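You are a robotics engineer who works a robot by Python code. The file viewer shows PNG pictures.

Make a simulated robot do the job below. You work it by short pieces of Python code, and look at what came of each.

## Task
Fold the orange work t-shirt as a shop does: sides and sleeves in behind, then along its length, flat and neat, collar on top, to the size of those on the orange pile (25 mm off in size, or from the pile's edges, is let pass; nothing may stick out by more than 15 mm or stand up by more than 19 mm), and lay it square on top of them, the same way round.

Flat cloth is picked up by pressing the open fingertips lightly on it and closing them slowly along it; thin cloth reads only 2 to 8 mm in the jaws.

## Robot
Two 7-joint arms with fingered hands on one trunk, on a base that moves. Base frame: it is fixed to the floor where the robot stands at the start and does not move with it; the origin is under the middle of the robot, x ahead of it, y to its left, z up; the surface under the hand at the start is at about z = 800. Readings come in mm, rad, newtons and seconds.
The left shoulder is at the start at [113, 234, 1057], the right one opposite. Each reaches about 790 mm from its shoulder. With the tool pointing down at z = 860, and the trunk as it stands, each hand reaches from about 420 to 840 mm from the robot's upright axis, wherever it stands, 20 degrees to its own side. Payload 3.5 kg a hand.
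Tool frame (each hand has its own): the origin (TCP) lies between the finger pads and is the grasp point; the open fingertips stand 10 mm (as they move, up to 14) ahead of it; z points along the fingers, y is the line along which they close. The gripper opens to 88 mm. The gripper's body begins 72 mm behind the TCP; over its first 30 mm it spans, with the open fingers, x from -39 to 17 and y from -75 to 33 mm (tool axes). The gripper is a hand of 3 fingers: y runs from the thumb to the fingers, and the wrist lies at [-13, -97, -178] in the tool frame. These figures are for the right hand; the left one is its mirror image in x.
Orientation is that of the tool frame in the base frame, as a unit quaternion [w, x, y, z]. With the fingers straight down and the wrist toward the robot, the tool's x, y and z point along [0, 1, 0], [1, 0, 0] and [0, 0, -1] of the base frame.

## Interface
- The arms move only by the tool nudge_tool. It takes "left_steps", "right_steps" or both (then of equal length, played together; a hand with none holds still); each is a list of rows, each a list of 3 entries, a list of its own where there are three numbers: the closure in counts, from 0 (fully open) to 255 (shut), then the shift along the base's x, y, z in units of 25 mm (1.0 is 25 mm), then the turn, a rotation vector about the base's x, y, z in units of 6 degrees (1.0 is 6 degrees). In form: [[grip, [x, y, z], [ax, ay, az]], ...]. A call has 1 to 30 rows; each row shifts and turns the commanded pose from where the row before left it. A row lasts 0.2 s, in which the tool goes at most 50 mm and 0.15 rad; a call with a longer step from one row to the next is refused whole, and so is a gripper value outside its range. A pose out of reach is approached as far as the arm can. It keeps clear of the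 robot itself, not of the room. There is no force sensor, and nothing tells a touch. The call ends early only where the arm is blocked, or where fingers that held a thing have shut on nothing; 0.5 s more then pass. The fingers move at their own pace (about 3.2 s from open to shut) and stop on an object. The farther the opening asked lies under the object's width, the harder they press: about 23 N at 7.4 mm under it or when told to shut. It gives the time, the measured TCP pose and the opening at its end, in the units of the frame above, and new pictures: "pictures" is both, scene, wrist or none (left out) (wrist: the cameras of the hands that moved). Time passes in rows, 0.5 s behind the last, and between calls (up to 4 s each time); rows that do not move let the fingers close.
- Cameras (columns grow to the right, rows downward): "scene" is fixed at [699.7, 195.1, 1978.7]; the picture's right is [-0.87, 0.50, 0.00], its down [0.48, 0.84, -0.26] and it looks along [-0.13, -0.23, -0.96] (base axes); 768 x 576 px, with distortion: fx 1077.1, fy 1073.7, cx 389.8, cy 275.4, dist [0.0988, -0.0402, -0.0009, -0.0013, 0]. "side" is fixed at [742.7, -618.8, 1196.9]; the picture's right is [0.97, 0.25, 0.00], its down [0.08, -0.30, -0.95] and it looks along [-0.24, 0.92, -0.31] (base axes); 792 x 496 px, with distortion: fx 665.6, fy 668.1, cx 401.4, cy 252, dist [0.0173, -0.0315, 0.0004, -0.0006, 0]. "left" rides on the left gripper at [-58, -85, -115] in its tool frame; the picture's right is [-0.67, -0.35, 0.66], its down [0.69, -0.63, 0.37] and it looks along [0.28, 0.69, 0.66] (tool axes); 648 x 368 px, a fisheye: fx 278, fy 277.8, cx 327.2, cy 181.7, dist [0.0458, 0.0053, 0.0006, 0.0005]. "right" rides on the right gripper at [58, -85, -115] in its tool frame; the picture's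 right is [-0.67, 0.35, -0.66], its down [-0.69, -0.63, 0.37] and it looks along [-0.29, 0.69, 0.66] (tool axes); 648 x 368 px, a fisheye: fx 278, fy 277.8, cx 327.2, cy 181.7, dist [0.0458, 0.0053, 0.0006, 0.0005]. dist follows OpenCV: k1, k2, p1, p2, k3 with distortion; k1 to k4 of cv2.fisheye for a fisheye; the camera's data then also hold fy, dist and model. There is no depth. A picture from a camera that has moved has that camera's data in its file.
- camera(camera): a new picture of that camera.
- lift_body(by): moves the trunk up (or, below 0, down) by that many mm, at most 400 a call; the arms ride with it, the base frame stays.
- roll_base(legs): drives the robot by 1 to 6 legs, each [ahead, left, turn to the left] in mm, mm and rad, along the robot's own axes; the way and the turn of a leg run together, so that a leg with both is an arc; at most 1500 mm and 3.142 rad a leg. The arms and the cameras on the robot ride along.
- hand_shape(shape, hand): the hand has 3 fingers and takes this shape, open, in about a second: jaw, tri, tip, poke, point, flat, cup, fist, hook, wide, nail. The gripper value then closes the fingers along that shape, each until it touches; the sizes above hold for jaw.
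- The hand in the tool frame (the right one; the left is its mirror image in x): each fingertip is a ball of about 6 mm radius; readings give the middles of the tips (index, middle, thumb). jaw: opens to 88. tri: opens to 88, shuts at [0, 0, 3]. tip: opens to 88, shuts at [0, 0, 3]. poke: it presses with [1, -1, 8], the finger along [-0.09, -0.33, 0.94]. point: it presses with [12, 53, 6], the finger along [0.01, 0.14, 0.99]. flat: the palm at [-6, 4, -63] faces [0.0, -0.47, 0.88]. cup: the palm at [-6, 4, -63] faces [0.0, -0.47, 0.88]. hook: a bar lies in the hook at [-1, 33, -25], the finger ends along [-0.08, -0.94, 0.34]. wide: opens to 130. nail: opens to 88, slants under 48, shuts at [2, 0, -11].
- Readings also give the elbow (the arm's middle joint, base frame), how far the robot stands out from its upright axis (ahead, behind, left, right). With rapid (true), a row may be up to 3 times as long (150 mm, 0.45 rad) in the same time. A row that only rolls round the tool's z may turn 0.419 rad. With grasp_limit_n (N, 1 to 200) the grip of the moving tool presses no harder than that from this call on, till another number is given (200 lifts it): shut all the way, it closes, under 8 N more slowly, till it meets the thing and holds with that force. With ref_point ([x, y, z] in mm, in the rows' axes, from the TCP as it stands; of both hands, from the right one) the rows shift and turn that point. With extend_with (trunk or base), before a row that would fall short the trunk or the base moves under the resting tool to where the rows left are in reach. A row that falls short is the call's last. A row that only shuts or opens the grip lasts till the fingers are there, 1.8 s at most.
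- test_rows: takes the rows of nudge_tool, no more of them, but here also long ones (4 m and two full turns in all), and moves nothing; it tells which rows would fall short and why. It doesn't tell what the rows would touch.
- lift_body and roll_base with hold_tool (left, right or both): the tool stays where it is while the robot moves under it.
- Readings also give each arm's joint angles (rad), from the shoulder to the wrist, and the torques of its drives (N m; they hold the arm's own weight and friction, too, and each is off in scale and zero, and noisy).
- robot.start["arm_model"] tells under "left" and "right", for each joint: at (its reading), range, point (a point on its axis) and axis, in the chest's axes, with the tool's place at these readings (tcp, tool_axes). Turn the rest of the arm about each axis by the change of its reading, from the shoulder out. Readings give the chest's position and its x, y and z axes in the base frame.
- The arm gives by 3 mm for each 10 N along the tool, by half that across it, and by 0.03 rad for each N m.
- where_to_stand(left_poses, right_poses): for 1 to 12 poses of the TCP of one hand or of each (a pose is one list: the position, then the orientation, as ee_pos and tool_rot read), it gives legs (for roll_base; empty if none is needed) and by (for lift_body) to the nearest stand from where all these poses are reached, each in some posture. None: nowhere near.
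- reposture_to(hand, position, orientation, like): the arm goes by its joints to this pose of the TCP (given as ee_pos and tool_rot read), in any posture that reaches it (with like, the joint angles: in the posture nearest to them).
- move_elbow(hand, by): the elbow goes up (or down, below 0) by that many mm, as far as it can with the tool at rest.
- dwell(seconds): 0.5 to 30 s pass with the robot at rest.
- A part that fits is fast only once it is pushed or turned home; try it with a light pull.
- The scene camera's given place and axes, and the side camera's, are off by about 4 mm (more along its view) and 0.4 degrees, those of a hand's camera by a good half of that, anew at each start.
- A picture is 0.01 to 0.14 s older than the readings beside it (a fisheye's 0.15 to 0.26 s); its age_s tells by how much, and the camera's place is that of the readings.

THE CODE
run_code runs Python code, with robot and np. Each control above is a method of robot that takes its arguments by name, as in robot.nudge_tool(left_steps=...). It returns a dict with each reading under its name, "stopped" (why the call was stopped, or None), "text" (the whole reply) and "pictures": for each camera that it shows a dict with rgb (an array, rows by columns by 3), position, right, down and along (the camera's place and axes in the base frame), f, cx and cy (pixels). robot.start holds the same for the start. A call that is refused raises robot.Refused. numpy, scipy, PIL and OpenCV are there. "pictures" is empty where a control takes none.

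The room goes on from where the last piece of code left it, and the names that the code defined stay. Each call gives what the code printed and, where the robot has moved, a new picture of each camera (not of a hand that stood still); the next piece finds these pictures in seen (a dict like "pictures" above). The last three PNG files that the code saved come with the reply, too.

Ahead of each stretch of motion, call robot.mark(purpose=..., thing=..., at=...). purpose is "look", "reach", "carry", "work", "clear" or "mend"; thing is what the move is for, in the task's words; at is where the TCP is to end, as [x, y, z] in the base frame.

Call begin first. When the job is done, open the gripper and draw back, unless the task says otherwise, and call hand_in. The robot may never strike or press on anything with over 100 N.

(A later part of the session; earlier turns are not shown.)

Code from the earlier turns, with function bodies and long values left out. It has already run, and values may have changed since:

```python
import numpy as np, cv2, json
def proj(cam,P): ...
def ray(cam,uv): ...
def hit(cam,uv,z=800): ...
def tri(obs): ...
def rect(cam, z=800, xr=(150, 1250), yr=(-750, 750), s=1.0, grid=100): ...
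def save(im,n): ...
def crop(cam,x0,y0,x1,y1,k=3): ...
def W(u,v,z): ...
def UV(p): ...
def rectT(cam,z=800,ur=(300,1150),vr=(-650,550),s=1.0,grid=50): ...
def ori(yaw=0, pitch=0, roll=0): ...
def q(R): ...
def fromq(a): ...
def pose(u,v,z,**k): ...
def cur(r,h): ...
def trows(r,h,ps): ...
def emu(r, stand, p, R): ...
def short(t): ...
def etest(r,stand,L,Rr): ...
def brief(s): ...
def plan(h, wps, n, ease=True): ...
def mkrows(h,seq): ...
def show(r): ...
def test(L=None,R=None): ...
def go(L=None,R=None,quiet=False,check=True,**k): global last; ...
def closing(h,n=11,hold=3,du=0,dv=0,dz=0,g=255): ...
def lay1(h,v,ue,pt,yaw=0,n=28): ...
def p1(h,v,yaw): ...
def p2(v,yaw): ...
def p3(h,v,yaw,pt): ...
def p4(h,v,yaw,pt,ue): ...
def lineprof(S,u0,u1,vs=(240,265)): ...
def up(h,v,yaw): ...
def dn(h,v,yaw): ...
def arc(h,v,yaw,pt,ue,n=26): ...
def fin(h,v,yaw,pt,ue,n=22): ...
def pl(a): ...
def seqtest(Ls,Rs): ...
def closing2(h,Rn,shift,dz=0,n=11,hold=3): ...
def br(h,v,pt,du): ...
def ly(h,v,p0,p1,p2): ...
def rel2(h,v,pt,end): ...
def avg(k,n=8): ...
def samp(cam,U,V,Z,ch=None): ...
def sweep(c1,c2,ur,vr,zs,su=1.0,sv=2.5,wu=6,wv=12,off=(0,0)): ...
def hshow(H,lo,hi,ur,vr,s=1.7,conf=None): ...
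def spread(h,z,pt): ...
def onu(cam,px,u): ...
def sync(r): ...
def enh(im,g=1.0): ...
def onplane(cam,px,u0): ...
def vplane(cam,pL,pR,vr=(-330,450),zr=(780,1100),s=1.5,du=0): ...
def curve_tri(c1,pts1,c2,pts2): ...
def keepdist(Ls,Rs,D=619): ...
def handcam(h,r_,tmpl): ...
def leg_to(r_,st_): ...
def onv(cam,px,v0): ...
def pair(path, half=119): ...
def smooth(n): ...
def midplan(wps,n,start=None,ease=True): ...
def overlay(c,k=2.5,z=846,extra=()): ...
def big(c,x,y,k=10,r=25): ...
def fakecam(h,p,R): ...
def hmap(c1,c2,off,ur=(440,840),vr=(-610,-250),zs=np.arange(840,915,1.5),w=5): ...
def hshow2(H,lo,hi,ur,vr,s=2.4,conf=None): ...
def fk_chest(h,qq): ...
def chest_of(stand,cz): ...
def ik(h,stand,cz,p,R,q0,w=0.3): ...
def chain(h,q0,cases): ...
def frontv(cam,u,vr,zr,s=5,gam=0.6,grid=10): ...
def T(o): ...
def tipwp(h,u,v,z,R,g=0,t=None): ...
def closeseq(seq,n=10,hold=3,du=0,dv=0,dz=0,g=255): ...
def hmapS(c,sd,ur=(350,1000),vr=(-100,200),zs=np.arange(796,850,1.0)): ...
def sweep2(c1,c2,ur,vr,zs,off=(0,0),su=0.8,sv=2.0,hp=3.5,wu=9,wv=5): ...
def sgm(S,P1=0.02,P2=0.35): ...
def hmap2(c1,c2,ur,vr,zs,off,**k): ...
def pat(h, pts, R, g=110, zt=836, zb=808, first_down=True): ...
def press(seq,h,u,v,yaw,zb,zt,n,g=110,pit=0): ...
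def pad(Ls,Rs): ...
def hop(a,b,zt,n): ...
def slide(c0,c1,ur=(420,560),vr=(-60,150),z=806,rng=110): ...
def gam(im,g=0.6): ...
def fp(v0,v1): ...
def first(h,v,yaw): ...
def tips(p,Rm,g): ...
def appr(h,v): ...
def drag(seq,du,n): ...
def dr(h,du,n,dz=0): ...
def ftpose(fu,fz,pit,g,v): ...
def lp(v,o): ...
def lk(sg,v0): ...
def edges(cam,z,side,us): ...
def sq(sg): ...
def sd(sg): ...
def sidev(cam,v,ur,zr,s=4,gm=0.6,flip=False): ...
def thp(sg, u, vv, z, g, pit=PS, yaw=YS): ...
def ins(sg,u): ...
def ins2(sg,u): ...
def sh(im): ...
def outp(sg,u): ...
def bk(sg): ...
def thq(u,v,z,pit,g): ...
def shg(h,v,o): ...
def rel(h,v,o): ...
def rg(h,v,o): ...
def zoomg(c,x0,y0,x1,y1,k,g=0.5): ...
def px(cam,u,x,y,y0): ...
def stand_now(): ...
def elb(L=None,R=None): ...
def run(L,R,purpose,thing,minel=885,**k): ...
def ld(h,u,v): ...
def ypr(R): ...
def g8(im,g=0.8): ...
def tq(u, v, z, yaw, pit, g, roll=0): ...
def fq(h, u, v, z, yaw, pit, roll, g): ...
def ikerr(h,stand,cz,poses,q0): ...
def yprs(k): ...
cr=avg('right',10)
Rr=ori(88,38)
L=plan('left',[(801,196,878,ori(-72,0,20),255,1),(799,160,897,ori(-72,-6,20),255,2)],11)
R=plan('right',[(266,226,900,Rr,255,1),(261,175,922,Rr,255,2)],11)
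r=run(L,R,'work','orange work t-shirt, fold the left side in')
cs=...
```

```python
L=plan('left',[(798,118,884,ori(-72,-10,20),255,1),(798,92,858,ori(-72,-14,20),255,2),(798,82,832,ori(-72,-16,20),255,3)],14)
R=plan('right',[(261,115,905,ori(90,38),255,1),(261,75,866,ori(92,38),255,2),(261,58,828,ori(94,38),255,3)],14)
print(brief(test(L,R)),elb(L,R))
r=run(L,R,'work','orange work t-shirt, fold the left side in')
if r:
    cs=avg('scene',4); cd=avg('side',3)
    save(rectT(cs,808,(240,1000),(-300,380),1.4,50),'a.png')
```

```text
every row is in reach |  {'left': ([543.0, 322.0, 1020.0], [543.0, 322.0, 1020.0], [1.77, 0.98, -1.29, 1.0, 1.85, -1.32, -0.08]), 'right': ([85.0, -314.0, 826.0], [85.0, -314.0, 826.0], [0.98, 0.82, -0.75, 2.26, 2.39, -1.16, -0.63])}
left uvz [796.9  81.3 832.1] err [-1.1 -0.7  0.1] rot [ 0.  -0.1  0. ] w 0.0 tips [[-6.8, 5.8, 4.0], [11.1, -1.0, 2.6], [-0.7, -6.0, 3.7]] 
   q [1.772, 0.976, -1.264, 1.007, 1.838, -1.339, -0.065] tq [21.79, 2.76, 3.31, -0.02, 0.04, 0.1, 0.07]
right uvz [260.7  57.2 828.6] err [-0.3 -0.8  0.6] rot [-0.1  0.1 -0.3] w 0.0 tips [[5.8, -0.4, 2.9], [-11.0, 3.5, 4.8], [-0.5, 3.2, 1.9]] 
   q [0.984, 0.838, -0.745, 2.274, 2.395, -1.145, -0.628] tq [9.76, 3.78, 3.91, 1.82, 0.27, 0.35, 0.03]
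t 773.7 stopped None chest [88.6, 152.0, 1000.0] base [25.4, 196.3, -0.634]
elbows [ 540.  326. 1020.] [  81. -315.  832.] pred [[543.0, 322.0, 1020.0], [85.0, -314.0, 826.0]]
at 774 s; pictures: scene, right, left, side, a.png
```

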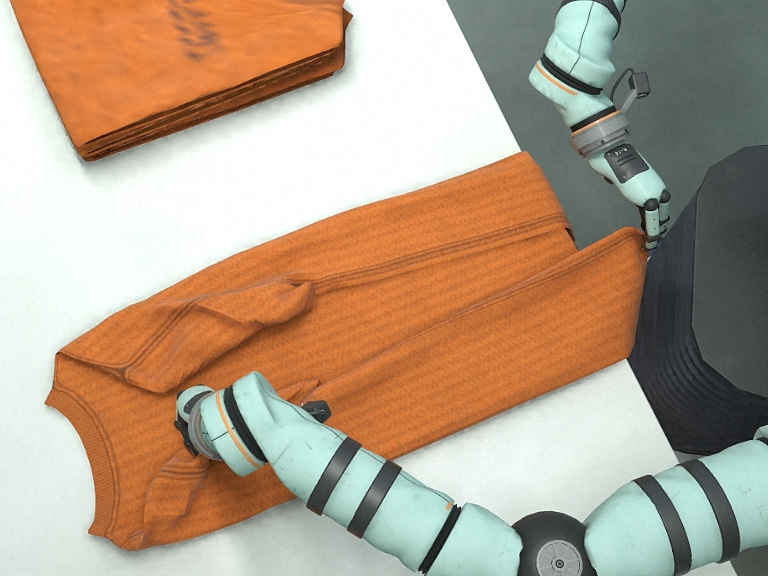

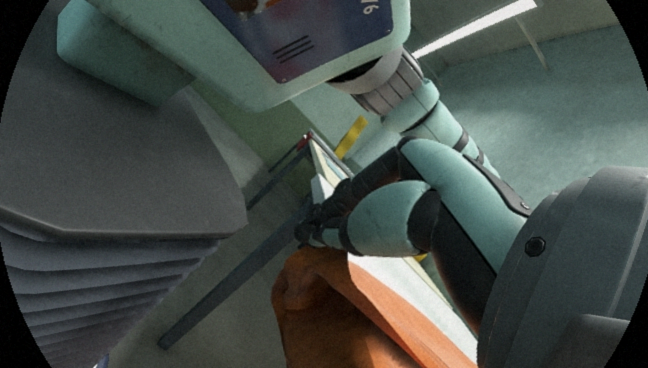

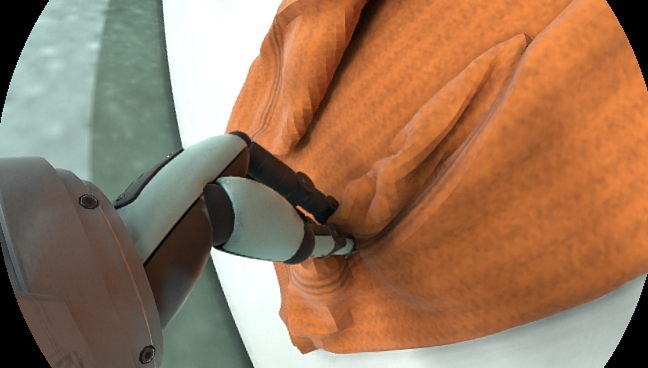

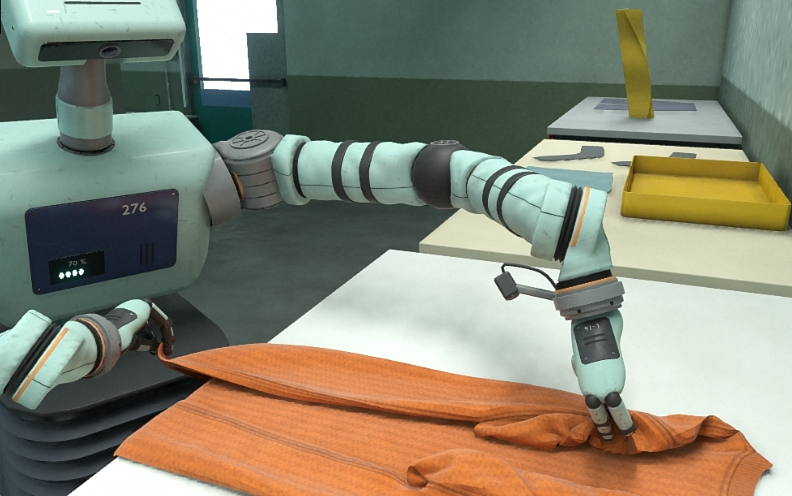

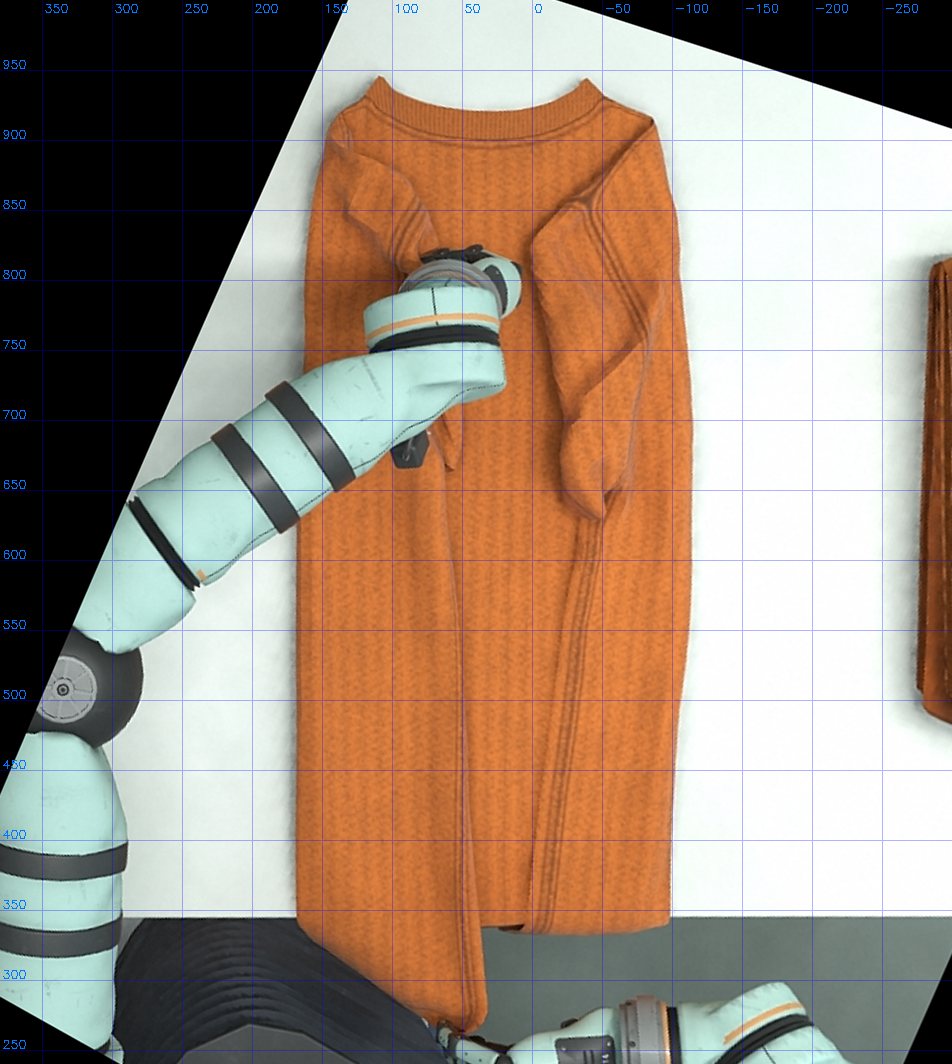

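```python
L=plan('left',[(798,73,824,ori(-72,-16,20),255,4),(798,72,824,ori(-72,-16,20),255,8),(798,71,827,ori(-72,-11,20),215,11),(797,71,835,ori(-72,-5,19),170,15),(790,85,885,ori(-66,0,14),140,19),(700,235,960,ori(-55,0,4),110,29)],29,ease=False)
R=plan('right',[(261,49,812,ori(94,38),255,4),(268,48,788,ori(94,38),255,8),(268,52,792,ori(94,38),190,13),(258,40,792,ori(94,38),150,16),(262,-10,835,ori(88,32),130,20),(400,-150,950,ori(66,8),110,29)],29,ease=False)
print(brief(test(L,R)),elb(L,R))
print([UV(a[0]).round(0).tolist() for a in R[15:]])
```

```text
every row is in reach |  {'left': ([543.0, 349.0, 1011.0], [457.0, 526.0, 1085.0], [1.73, 1.76, -1.14, 1.73, 2.16, -1.27, 0.32]), 'right': ([71.0, -308.0, 812.0], [112.0, -359.0, 1008.0], [1.58, 1.14, -0.76, 1.77, 2.58, -1.56, -0.2])}
[[258.0, 40.0, 792.0], [258.0, 31.0, 797.0], [259.0, 19.0, 808.0], [260.0, 4.0, 822.0], [262.0, -10.0, 835.0], [266.0, -24.0, 847.0], [273.0, -38.0, 859.0], [283.0, -53.0, 871.0], [297.0, -68.0, 883.0], [313.0, -83.0, 896.0], [332.0, -99.0, 909.0], [353.0, -116.0, 922.0], [375.0, -133.0, 936.0], [400.0, -150.0, 950.0]]
at 774 s; pictures: scene, side
```

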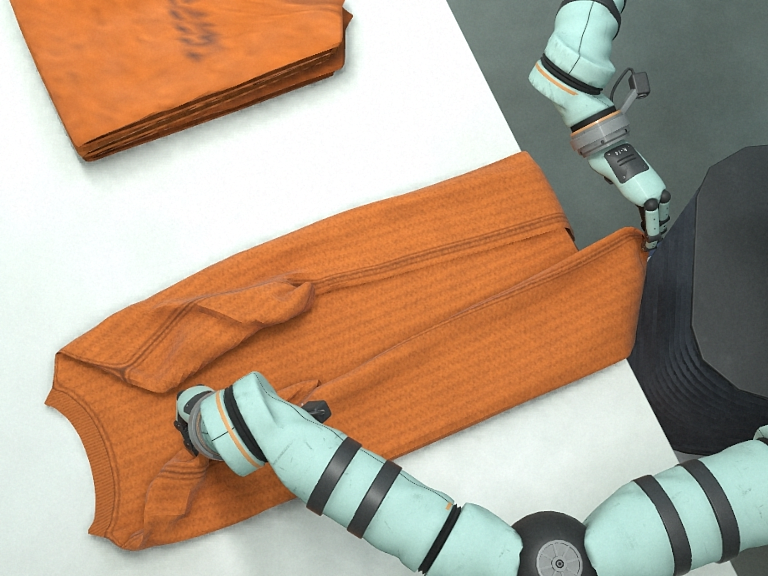

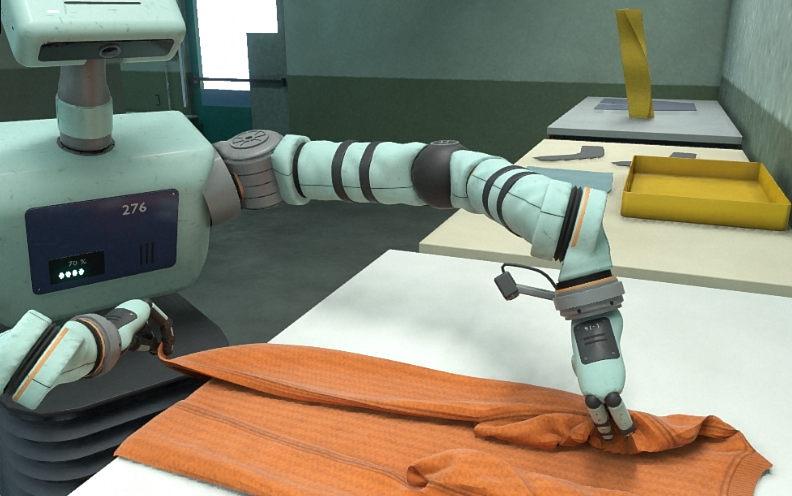

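```python
r=run(L[:19],R[:19],'clear','orange work t-shirt, left flap')
cs=avg('scene',3); cd=avg('side',3)
save(rectT(cs,808,(240,1000),(-300,380),1.4,50),'a.png')
```

```text
left uvz [789.1  84.7 885.1] err [-0.9 -0.3  0.1] rot [-0.1 -0.1 -0. ] w 37.5 tips [[-5.0, 26.3, 3.7], [8.3, 25.9, 4.7], [0.9, -26.6, 3.4]] 
   q [1.749, 1.169, -1.187, 1.227, 1.854, -1.155, 0.086] tq [20.15, 2.54, 4.0, -0.36, 0.07, 0.21, 0.04]
right uvz [259.5   4.4 822. ] err [-1.   0.   0.2] rot [ 0.2 -0.2 -0.1] w 40.5 tips [[4.8, 27.5, 4.2], [-9.3, 26.2, 3.3], [-0.4, -26.1, 1.5]] 
   q [0.915, 0.997, -0.646, 2.283, 2.475, -1.196, -0.672] tq [8.64, 4.47, 4.16, 0.55, 0.31, 0.25, 0.02]
t 778.5 stopped None chest [88.3, 152.1, 1000.1] base [25.4, 196.3, -0.634]
elbows [ 534.  383. 1035.] [  39. -338.  854.] pred [[539.0, 380.0, 1032.0], [46.0, -341.0, 854.0]]
at 778 s; pictures: scene, right, left, side, a.png
```

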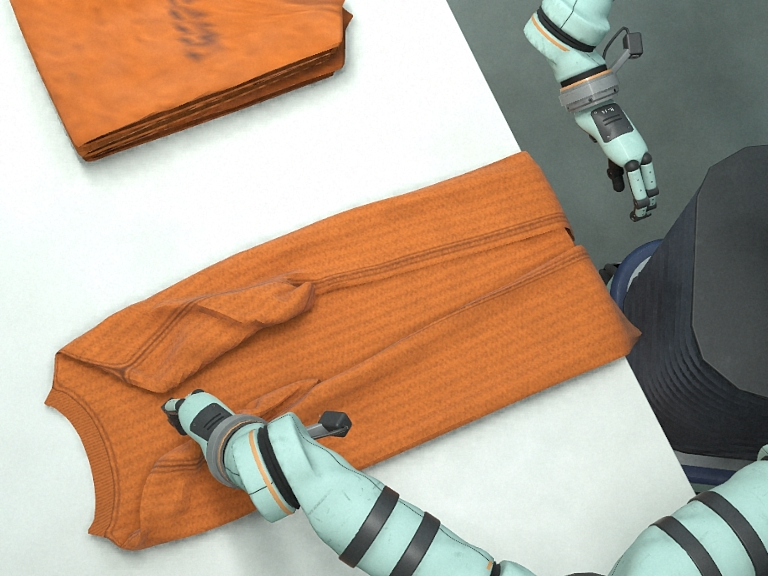

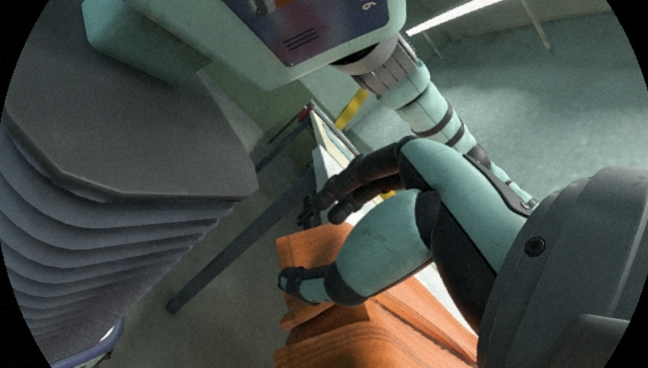

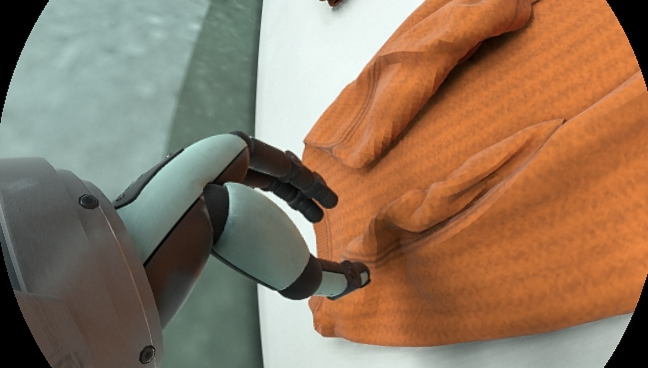

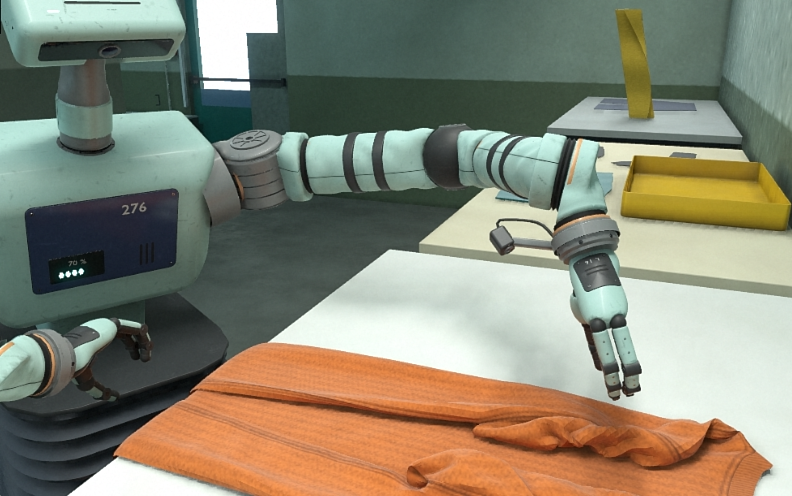

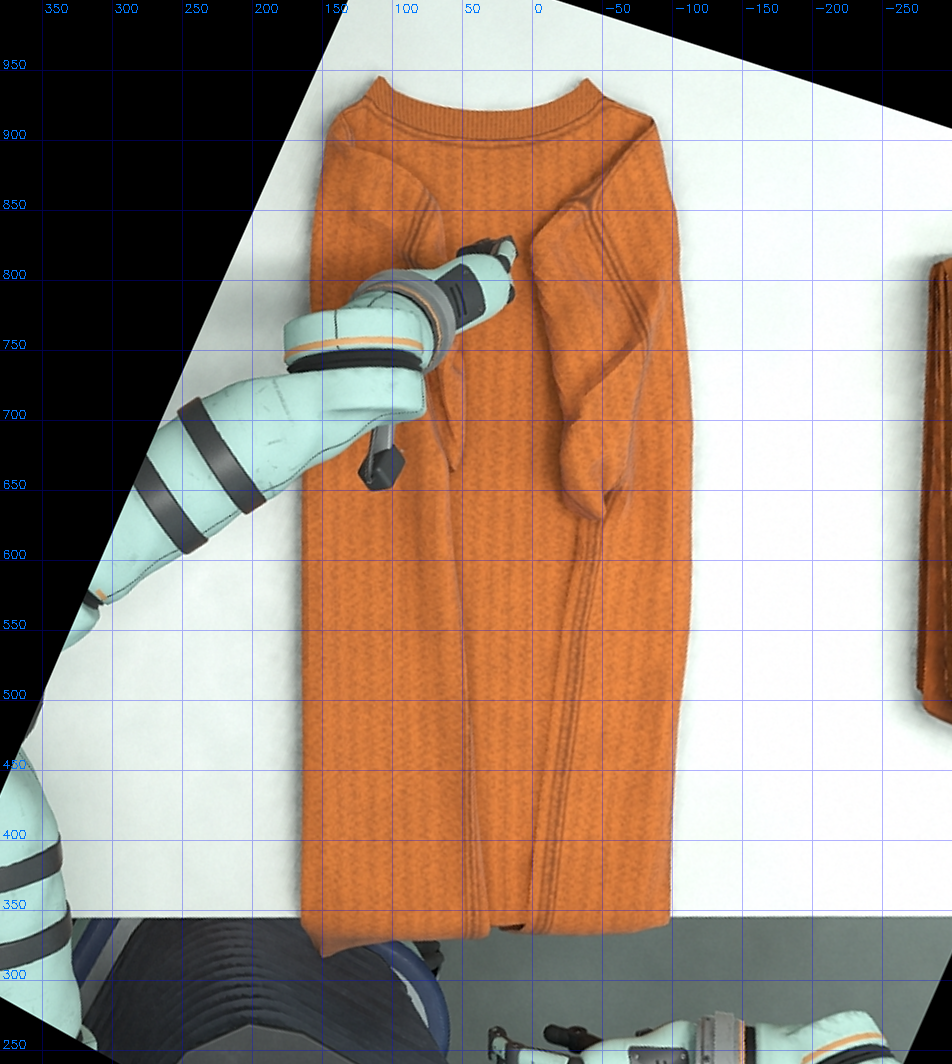

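```python
cs=avg('scene',8); cd=avg('side',8); cl=avg('left',8)
ur=(480,900); vr=(-130,70)
H,Cf=hmap2(cs,cl,ur,vr,np.arange(796,856),(-4.5,0),wu=5,wv=4)
save(np.hstack([hshow2(H,803,843,ur,vr,2.6),rectT(cs,815,ur,vr,2.6,20),rectT(cl,815,ur,vr,2.6,20)]),'a.png')
save(zoomg(cl,290,0,648,260,3.8,0.8),'b.png'); save(zoomg(cd,330,380,792,496,3,0.8),'c.png')
```

```text
at 778 s; pictures: a.png, b.png, c.png
```

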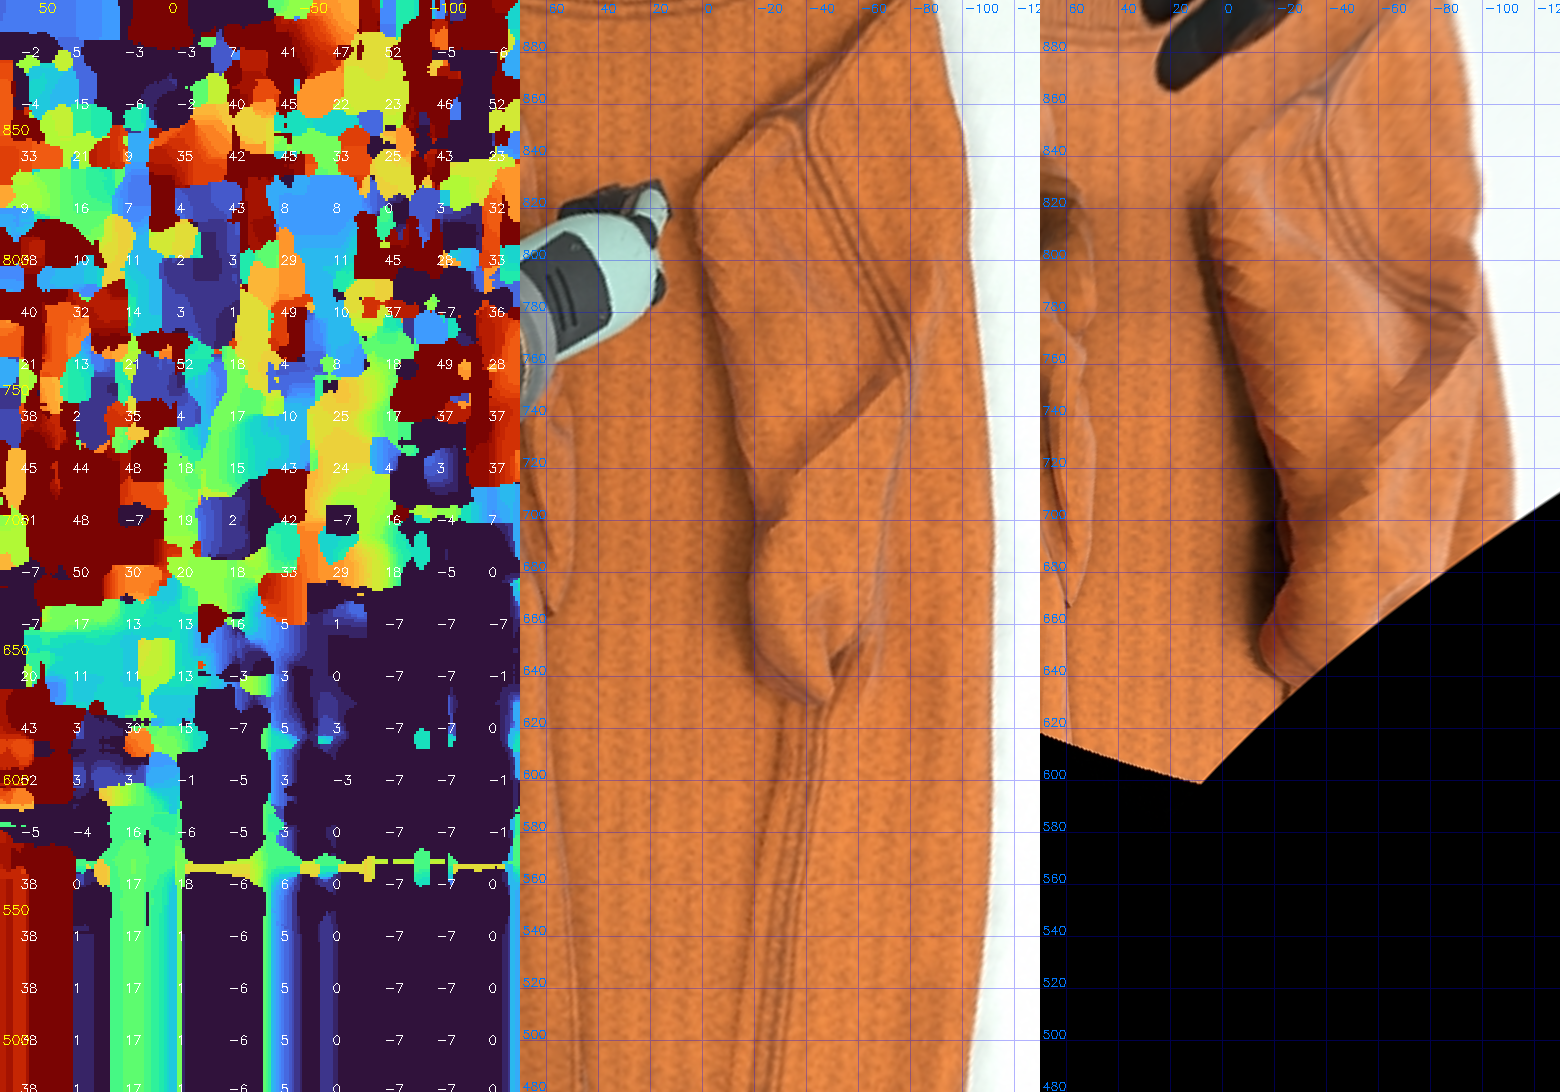

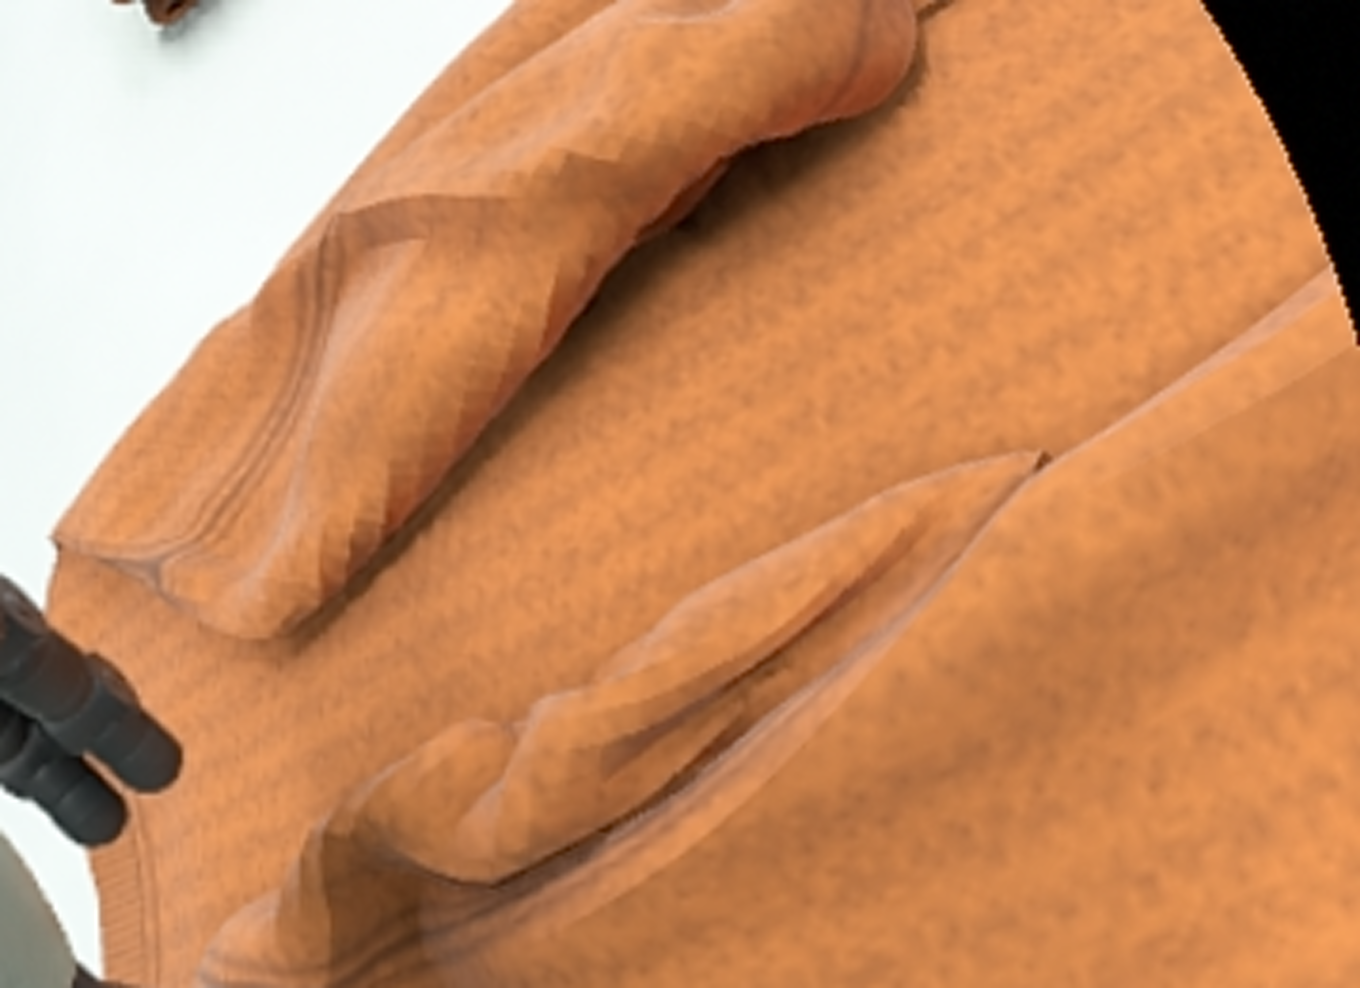

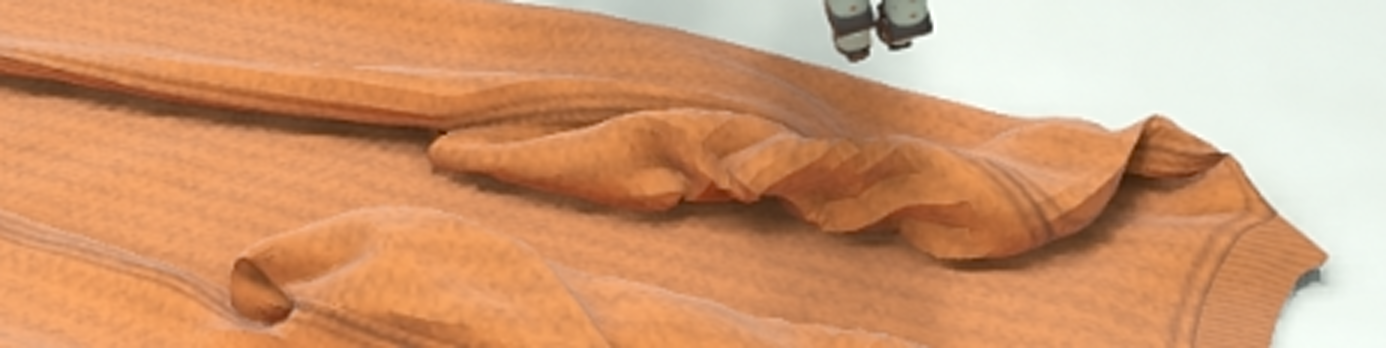

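```python
save(np.vstack([sidev(cd,-35,(580,800),(795,855),6,0.8),sidev(cd,55,(640,940),(795,855),4.4,0.8)]),'a.png')
for yw_,rl in ((-75,10),(-85,12)):
    Rm=ori(yw_,0,rl)
    L=plan('left',[(715,10,885,Rm,110),(678,-36,850,Rm,110),(678,-36,824,Rm,110),(678,-36,824,Rm,255,),(682,-10,868,Rm,255),(686,32,828,ori(yw_,12,rl),255)],30)
    print(brief(test(L,None)),elb(L,None))
```

```text
every row is in reach |  {'left': ([530.0, 421.0, 1002.0], [530.0, 421.0, 1002.0], [1.53, 1.27, -1.16, 1.7, 1.55, -0.75, 0.26])}
every row is in reach |  {'left': ([530.0, 422.0, 991.0], [530.0, 422.0, 991.0], [1.47, 1.25, -1.08, 1.63, 1.78, -0.77, -0.11])}
at 778 s; pictures: scene, side, a.png
```

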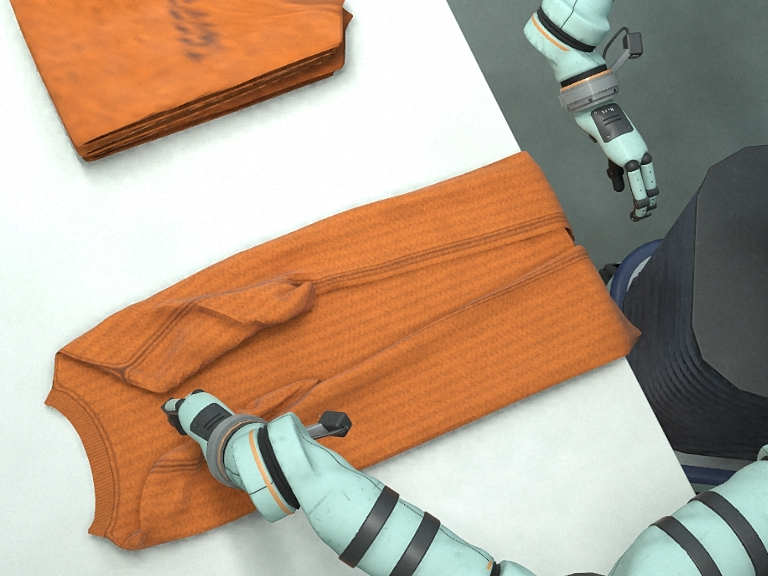

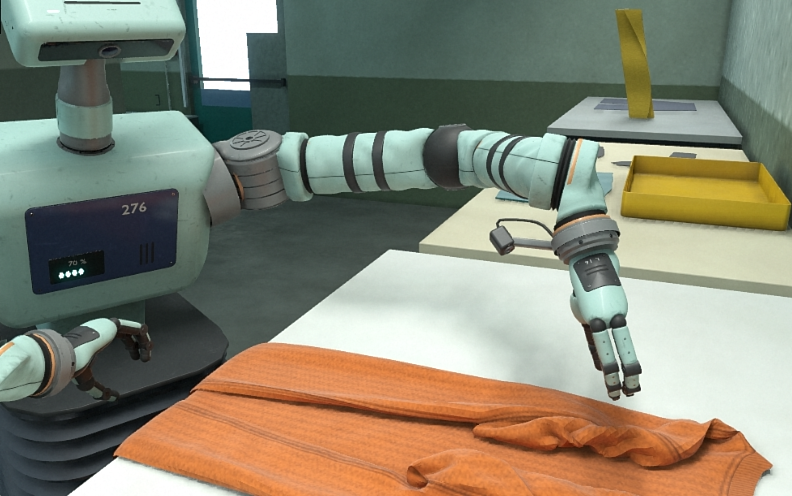

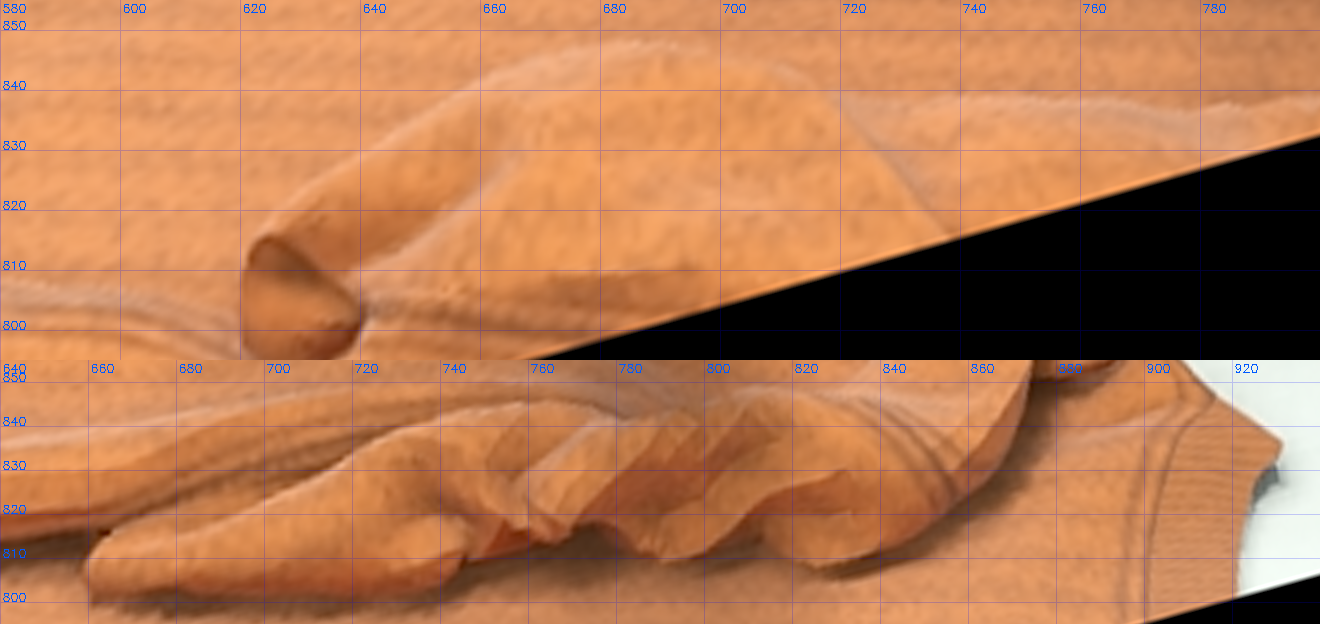

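```python
Rm=ori(-82,0,11)
L=plan('left',[(720,10,895,Rm,110),(682,-32,862,Rm,110),(681,-33,828,Rm,110)],13)
L=closeseq(L,n=10,hold=3,dz=3)
R=plan('right',[(275,-45,865,ori(84,26),125),(420,-175,945,ori(62,6),110)],14)
L,R=pad(L,R)
r=run(L,R,'reach','orange work t-shirt, right sleeve')
L=plan('left',[(682,-22,860,Rm,255),(684,-5,868,Rm,255)],6)
r=run(L,None,'work','orange work t-shirt, draw the right side in')
cs=avg('scene',3); cd=avg('side',3); cl=avg('left',3)
save(rectT(cs,808,(240,1000),(-300,380),1.4,50),'a.png')
```

```text
left uvz [680.2 -33.7 831.5] err [-0.8 -0.7  0.5] rot [-0.1 -0.  -0.1] w 9.0 tips [[-5.8, 9.3, 2.8], [10.3, 9.8, 1.1], [-2.1, -2.6, 0.0]] 
   q [1.717, 0.979, -1.208, 1.396, 1.773, -1.075, 0.138] tq [20.25, 3.15, 4.0, -0.07, 0.14, 0.2, 0.01]
right uvz [ 419.3 -175.2  945. ] err [-0.7 -0.2  0. ] rot [ 0.1 -0.2  0.1] w 49.0 tips [[5.4, 31.4, 4.2], [-9.4, 30.7, 2.9], [0.2, -31.1, 2.0]] 
   q [1.602, 1.126, -0.761, 1.67, 2.546, -1.611, -0.178] tq [13.28, 4.97, 5.71, -1.04, 0.15, 0.31, -0.01]
t 785.2 stopped None chest [88.7, 151.3, 999.7] base [25.4, 196.3, -0.634]
elbows [ 540.  331. 1008.] [ 115. -353. 1009.] pred [[544.0, 328.0, 1007.0], [119.0, -357.0, 1009.0]]
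left uvz [683.2  -5.3 868.1] err [-0.8 -0.3  0.1] rot [-0.1 -0.  -0.1] w 9.0 tips [[-5.8, 9.3, 2.8], [10.3, 9.8, 1.1], [-2.1, -2.6, 0.0]] 
   q [1.754, 1.08, -1.192, 1.457, 1.866, -1.131, 0.124] tq [20.23, 2.48, 4.24, -0.3, 0.09, 0.15, 0.08]
right uvz [ 419.3 -174.9  945.1] err [-0.7  0.1  0.1] rot [ 0.1 -0.2  0.1] w 49.0 tips [[5.4, 31.4, 4.2], [-9.4, 30.7, 2.9], [0.2, -31.1, 2.0]] 
   q [1.597, 1.124, -0.761, 1.669, 2.545, -1.611, -0.182] tq [13.3, 4.61, 5.52, -1.04, 0.13, 0.3, -0.02]
t 786.8 stopped None chest [88.3, 151.9, 1000.8] base [25.4, 196.3, -0.634]
elbows [ 537.  357. 1029.] [ 115. -353. 1009.] pred [[542.0, 354.0, 1025.0]]
at 789 s; pictures: scene, right, left, side, a.png
```

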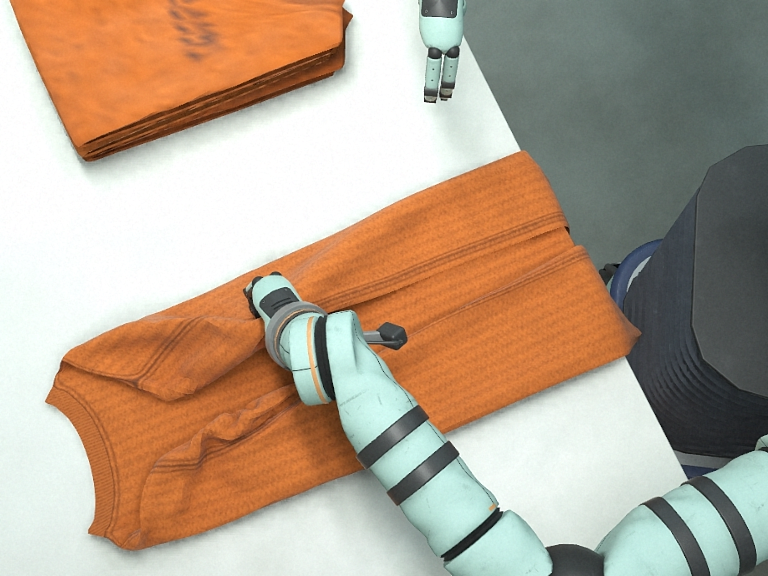

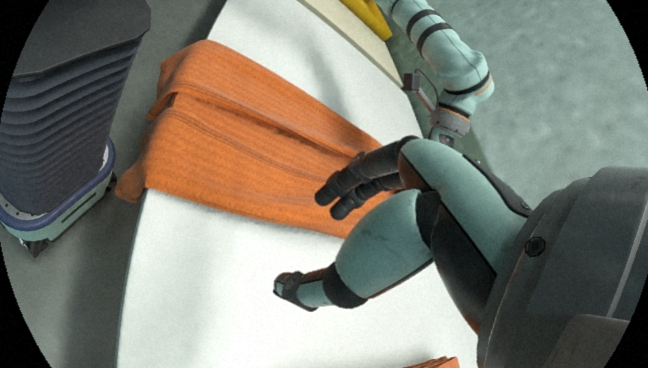

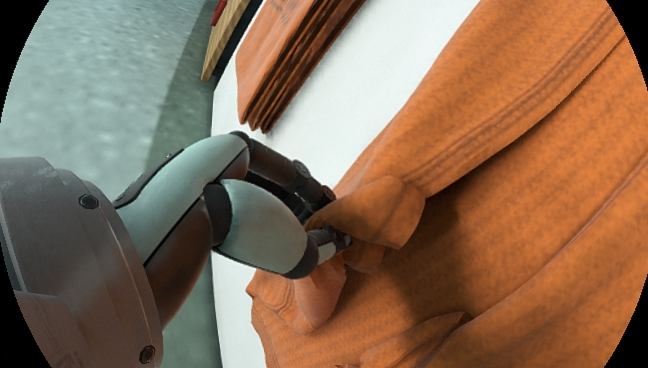

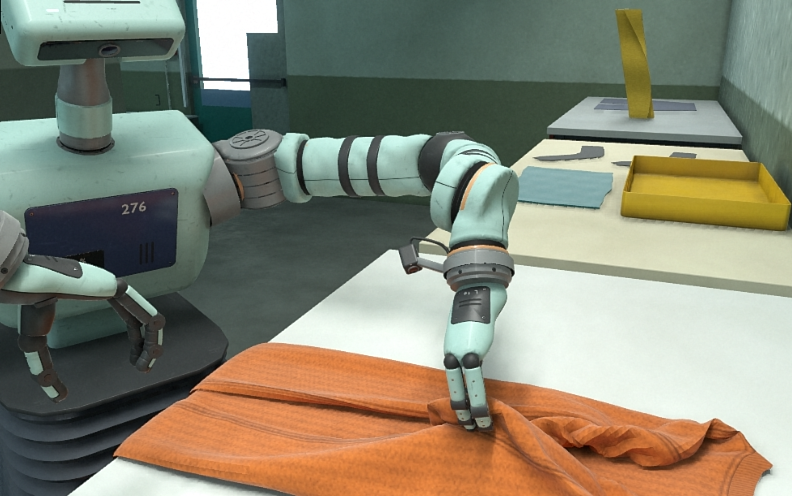

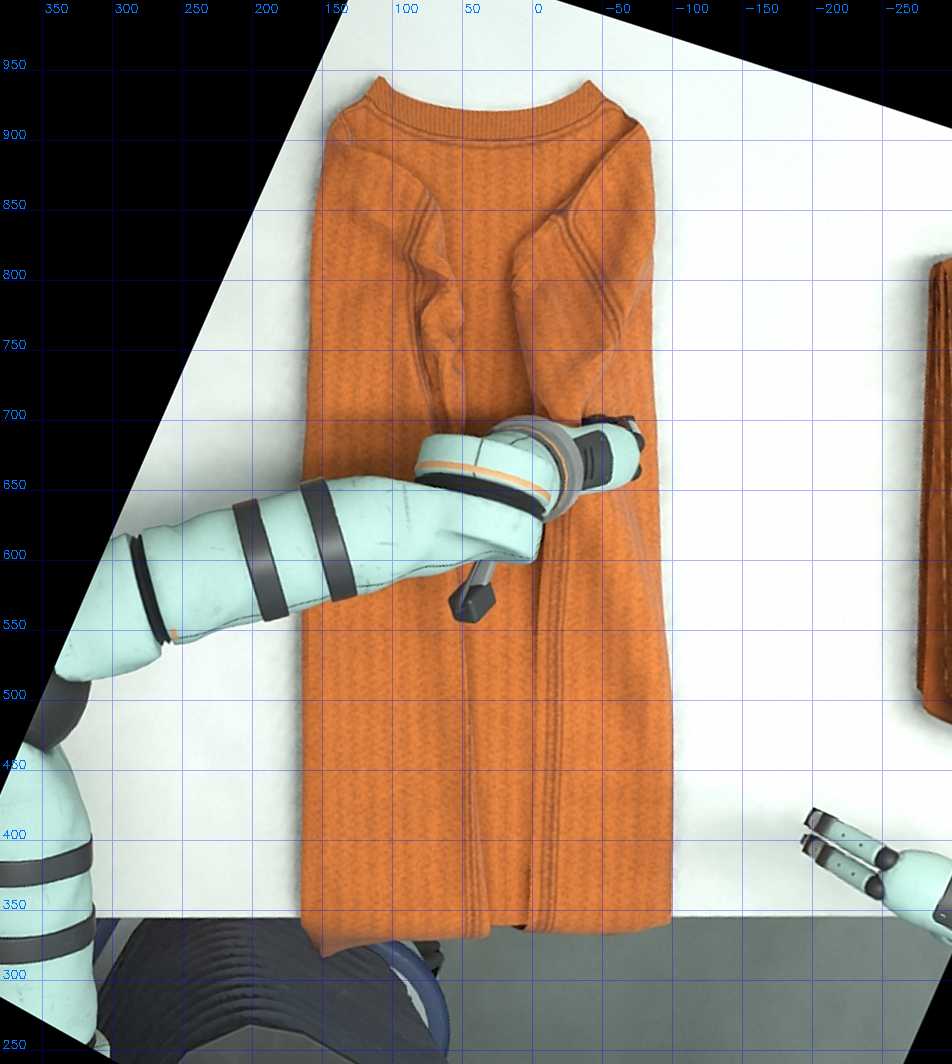

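```python
L=plan('left',[(686,10,848,ori(-82,6,11),255,1),(687,19,828,ori(-82,12,11),255,2)],7)
r=run(L,None,'work','orange work t-shirt, draw the right side in',quiet=True)
cs=avg('scene',3); cl=avg('left',3)
save(rectT(cs,808,(440,1000),(-200,280),2,50),'a.png')
```

```text
elbows [529. 413. 994.] [ 115. -353. 1009.] pred [[533.0, 410.0, 993.0]]
at 796 s; pictures: scene, left, side, a.png
```

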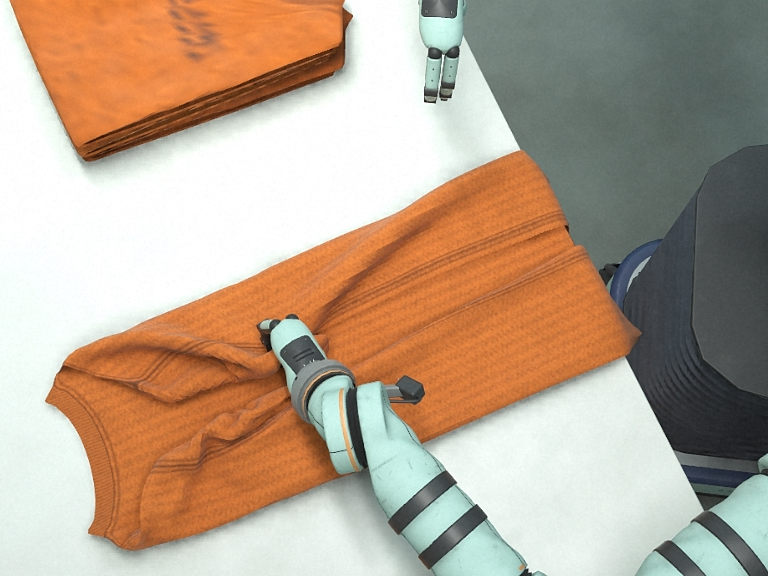

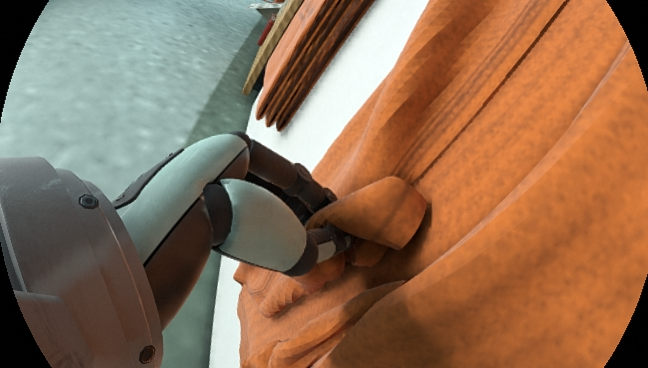

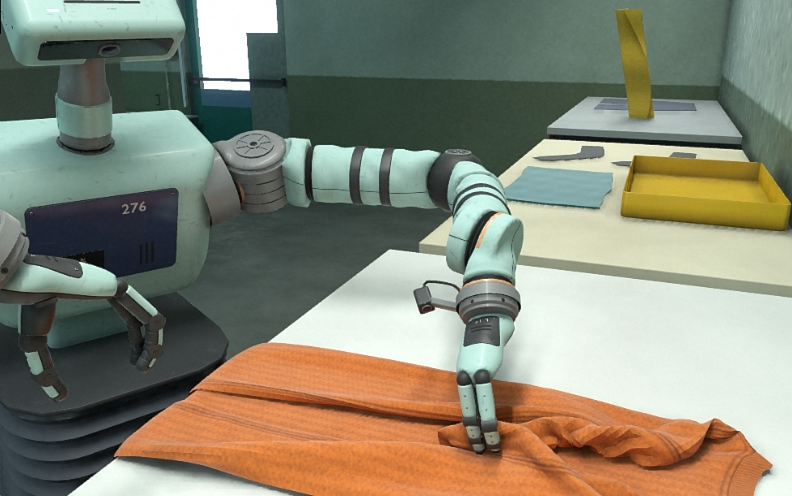

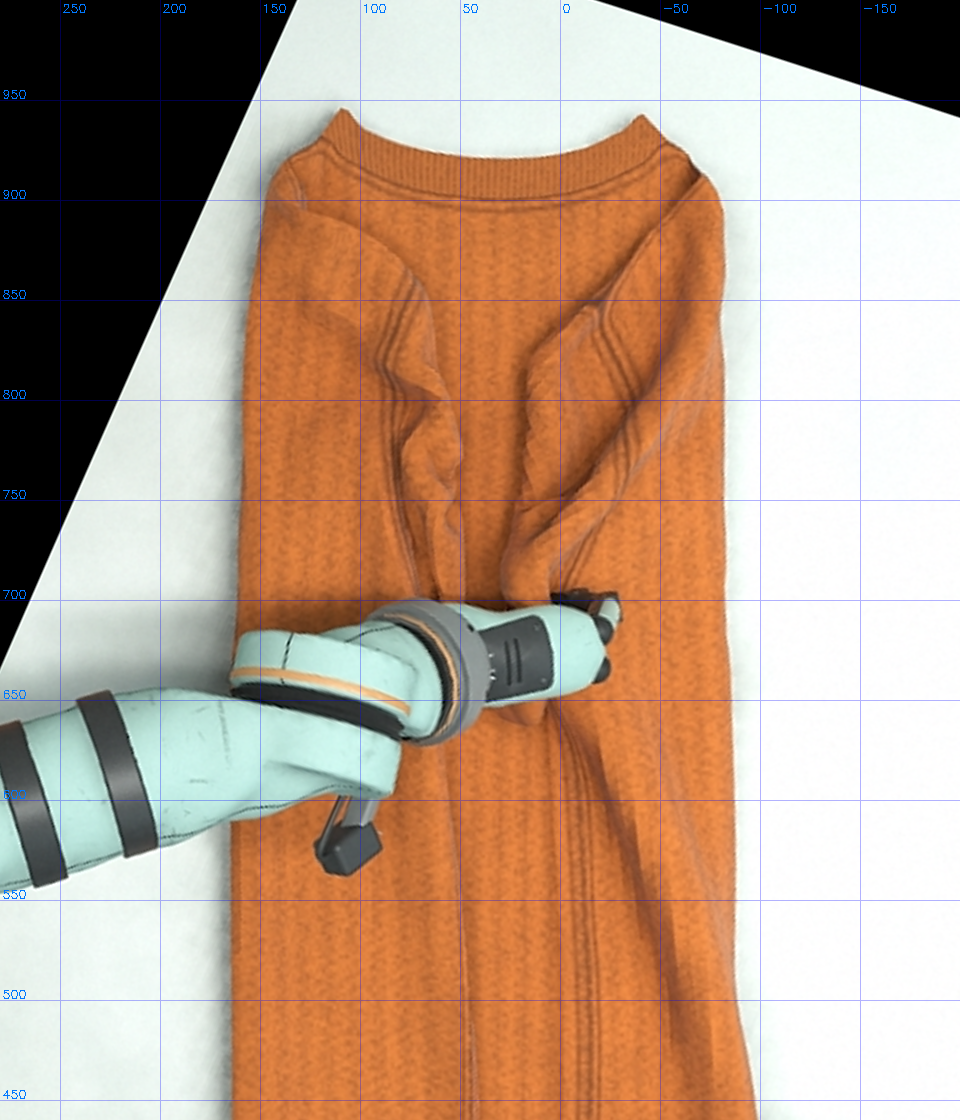

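```python
L=plan('left',[(685,12,827,ori(-82,10,11),255,2),(685,11,829,ori(-82,8,11),210,6),(685,11,836,ori(-82,5,11),165,10),(682,20,885,ori(-76,0,8),140,14),(640,255,950,ori(-55,0,0),110,26)],26,ease=False)
r=run(L,None,'clear','orange work t-shirt, right sleeve',quiet=True)
cs=avg('scene',6); cd=avg('side',6); cl=avg('left',4)
ur=(330,960); vr=(-120,190)
H,Cf=hmap2(cs,cd,ur,vr,np.arange(796,856),(-5.5,0),wu=6,wv=4)
save(np.hstack([hshow2(H,800,845,ur,vr,1.8),rectT(cs,812,ur,vr,1.8,50)]),'a.png')
save(zoomg(cd,100,320,792,496,2,0.8),'b.png')
```

```text
elbows [ 409.  566. 1096.] [ 116. -353. 1008.] pred [[412.0, 561.0, 1097.0]]
at 803 s; pictures: scene, left, side, a.png, b.png
```

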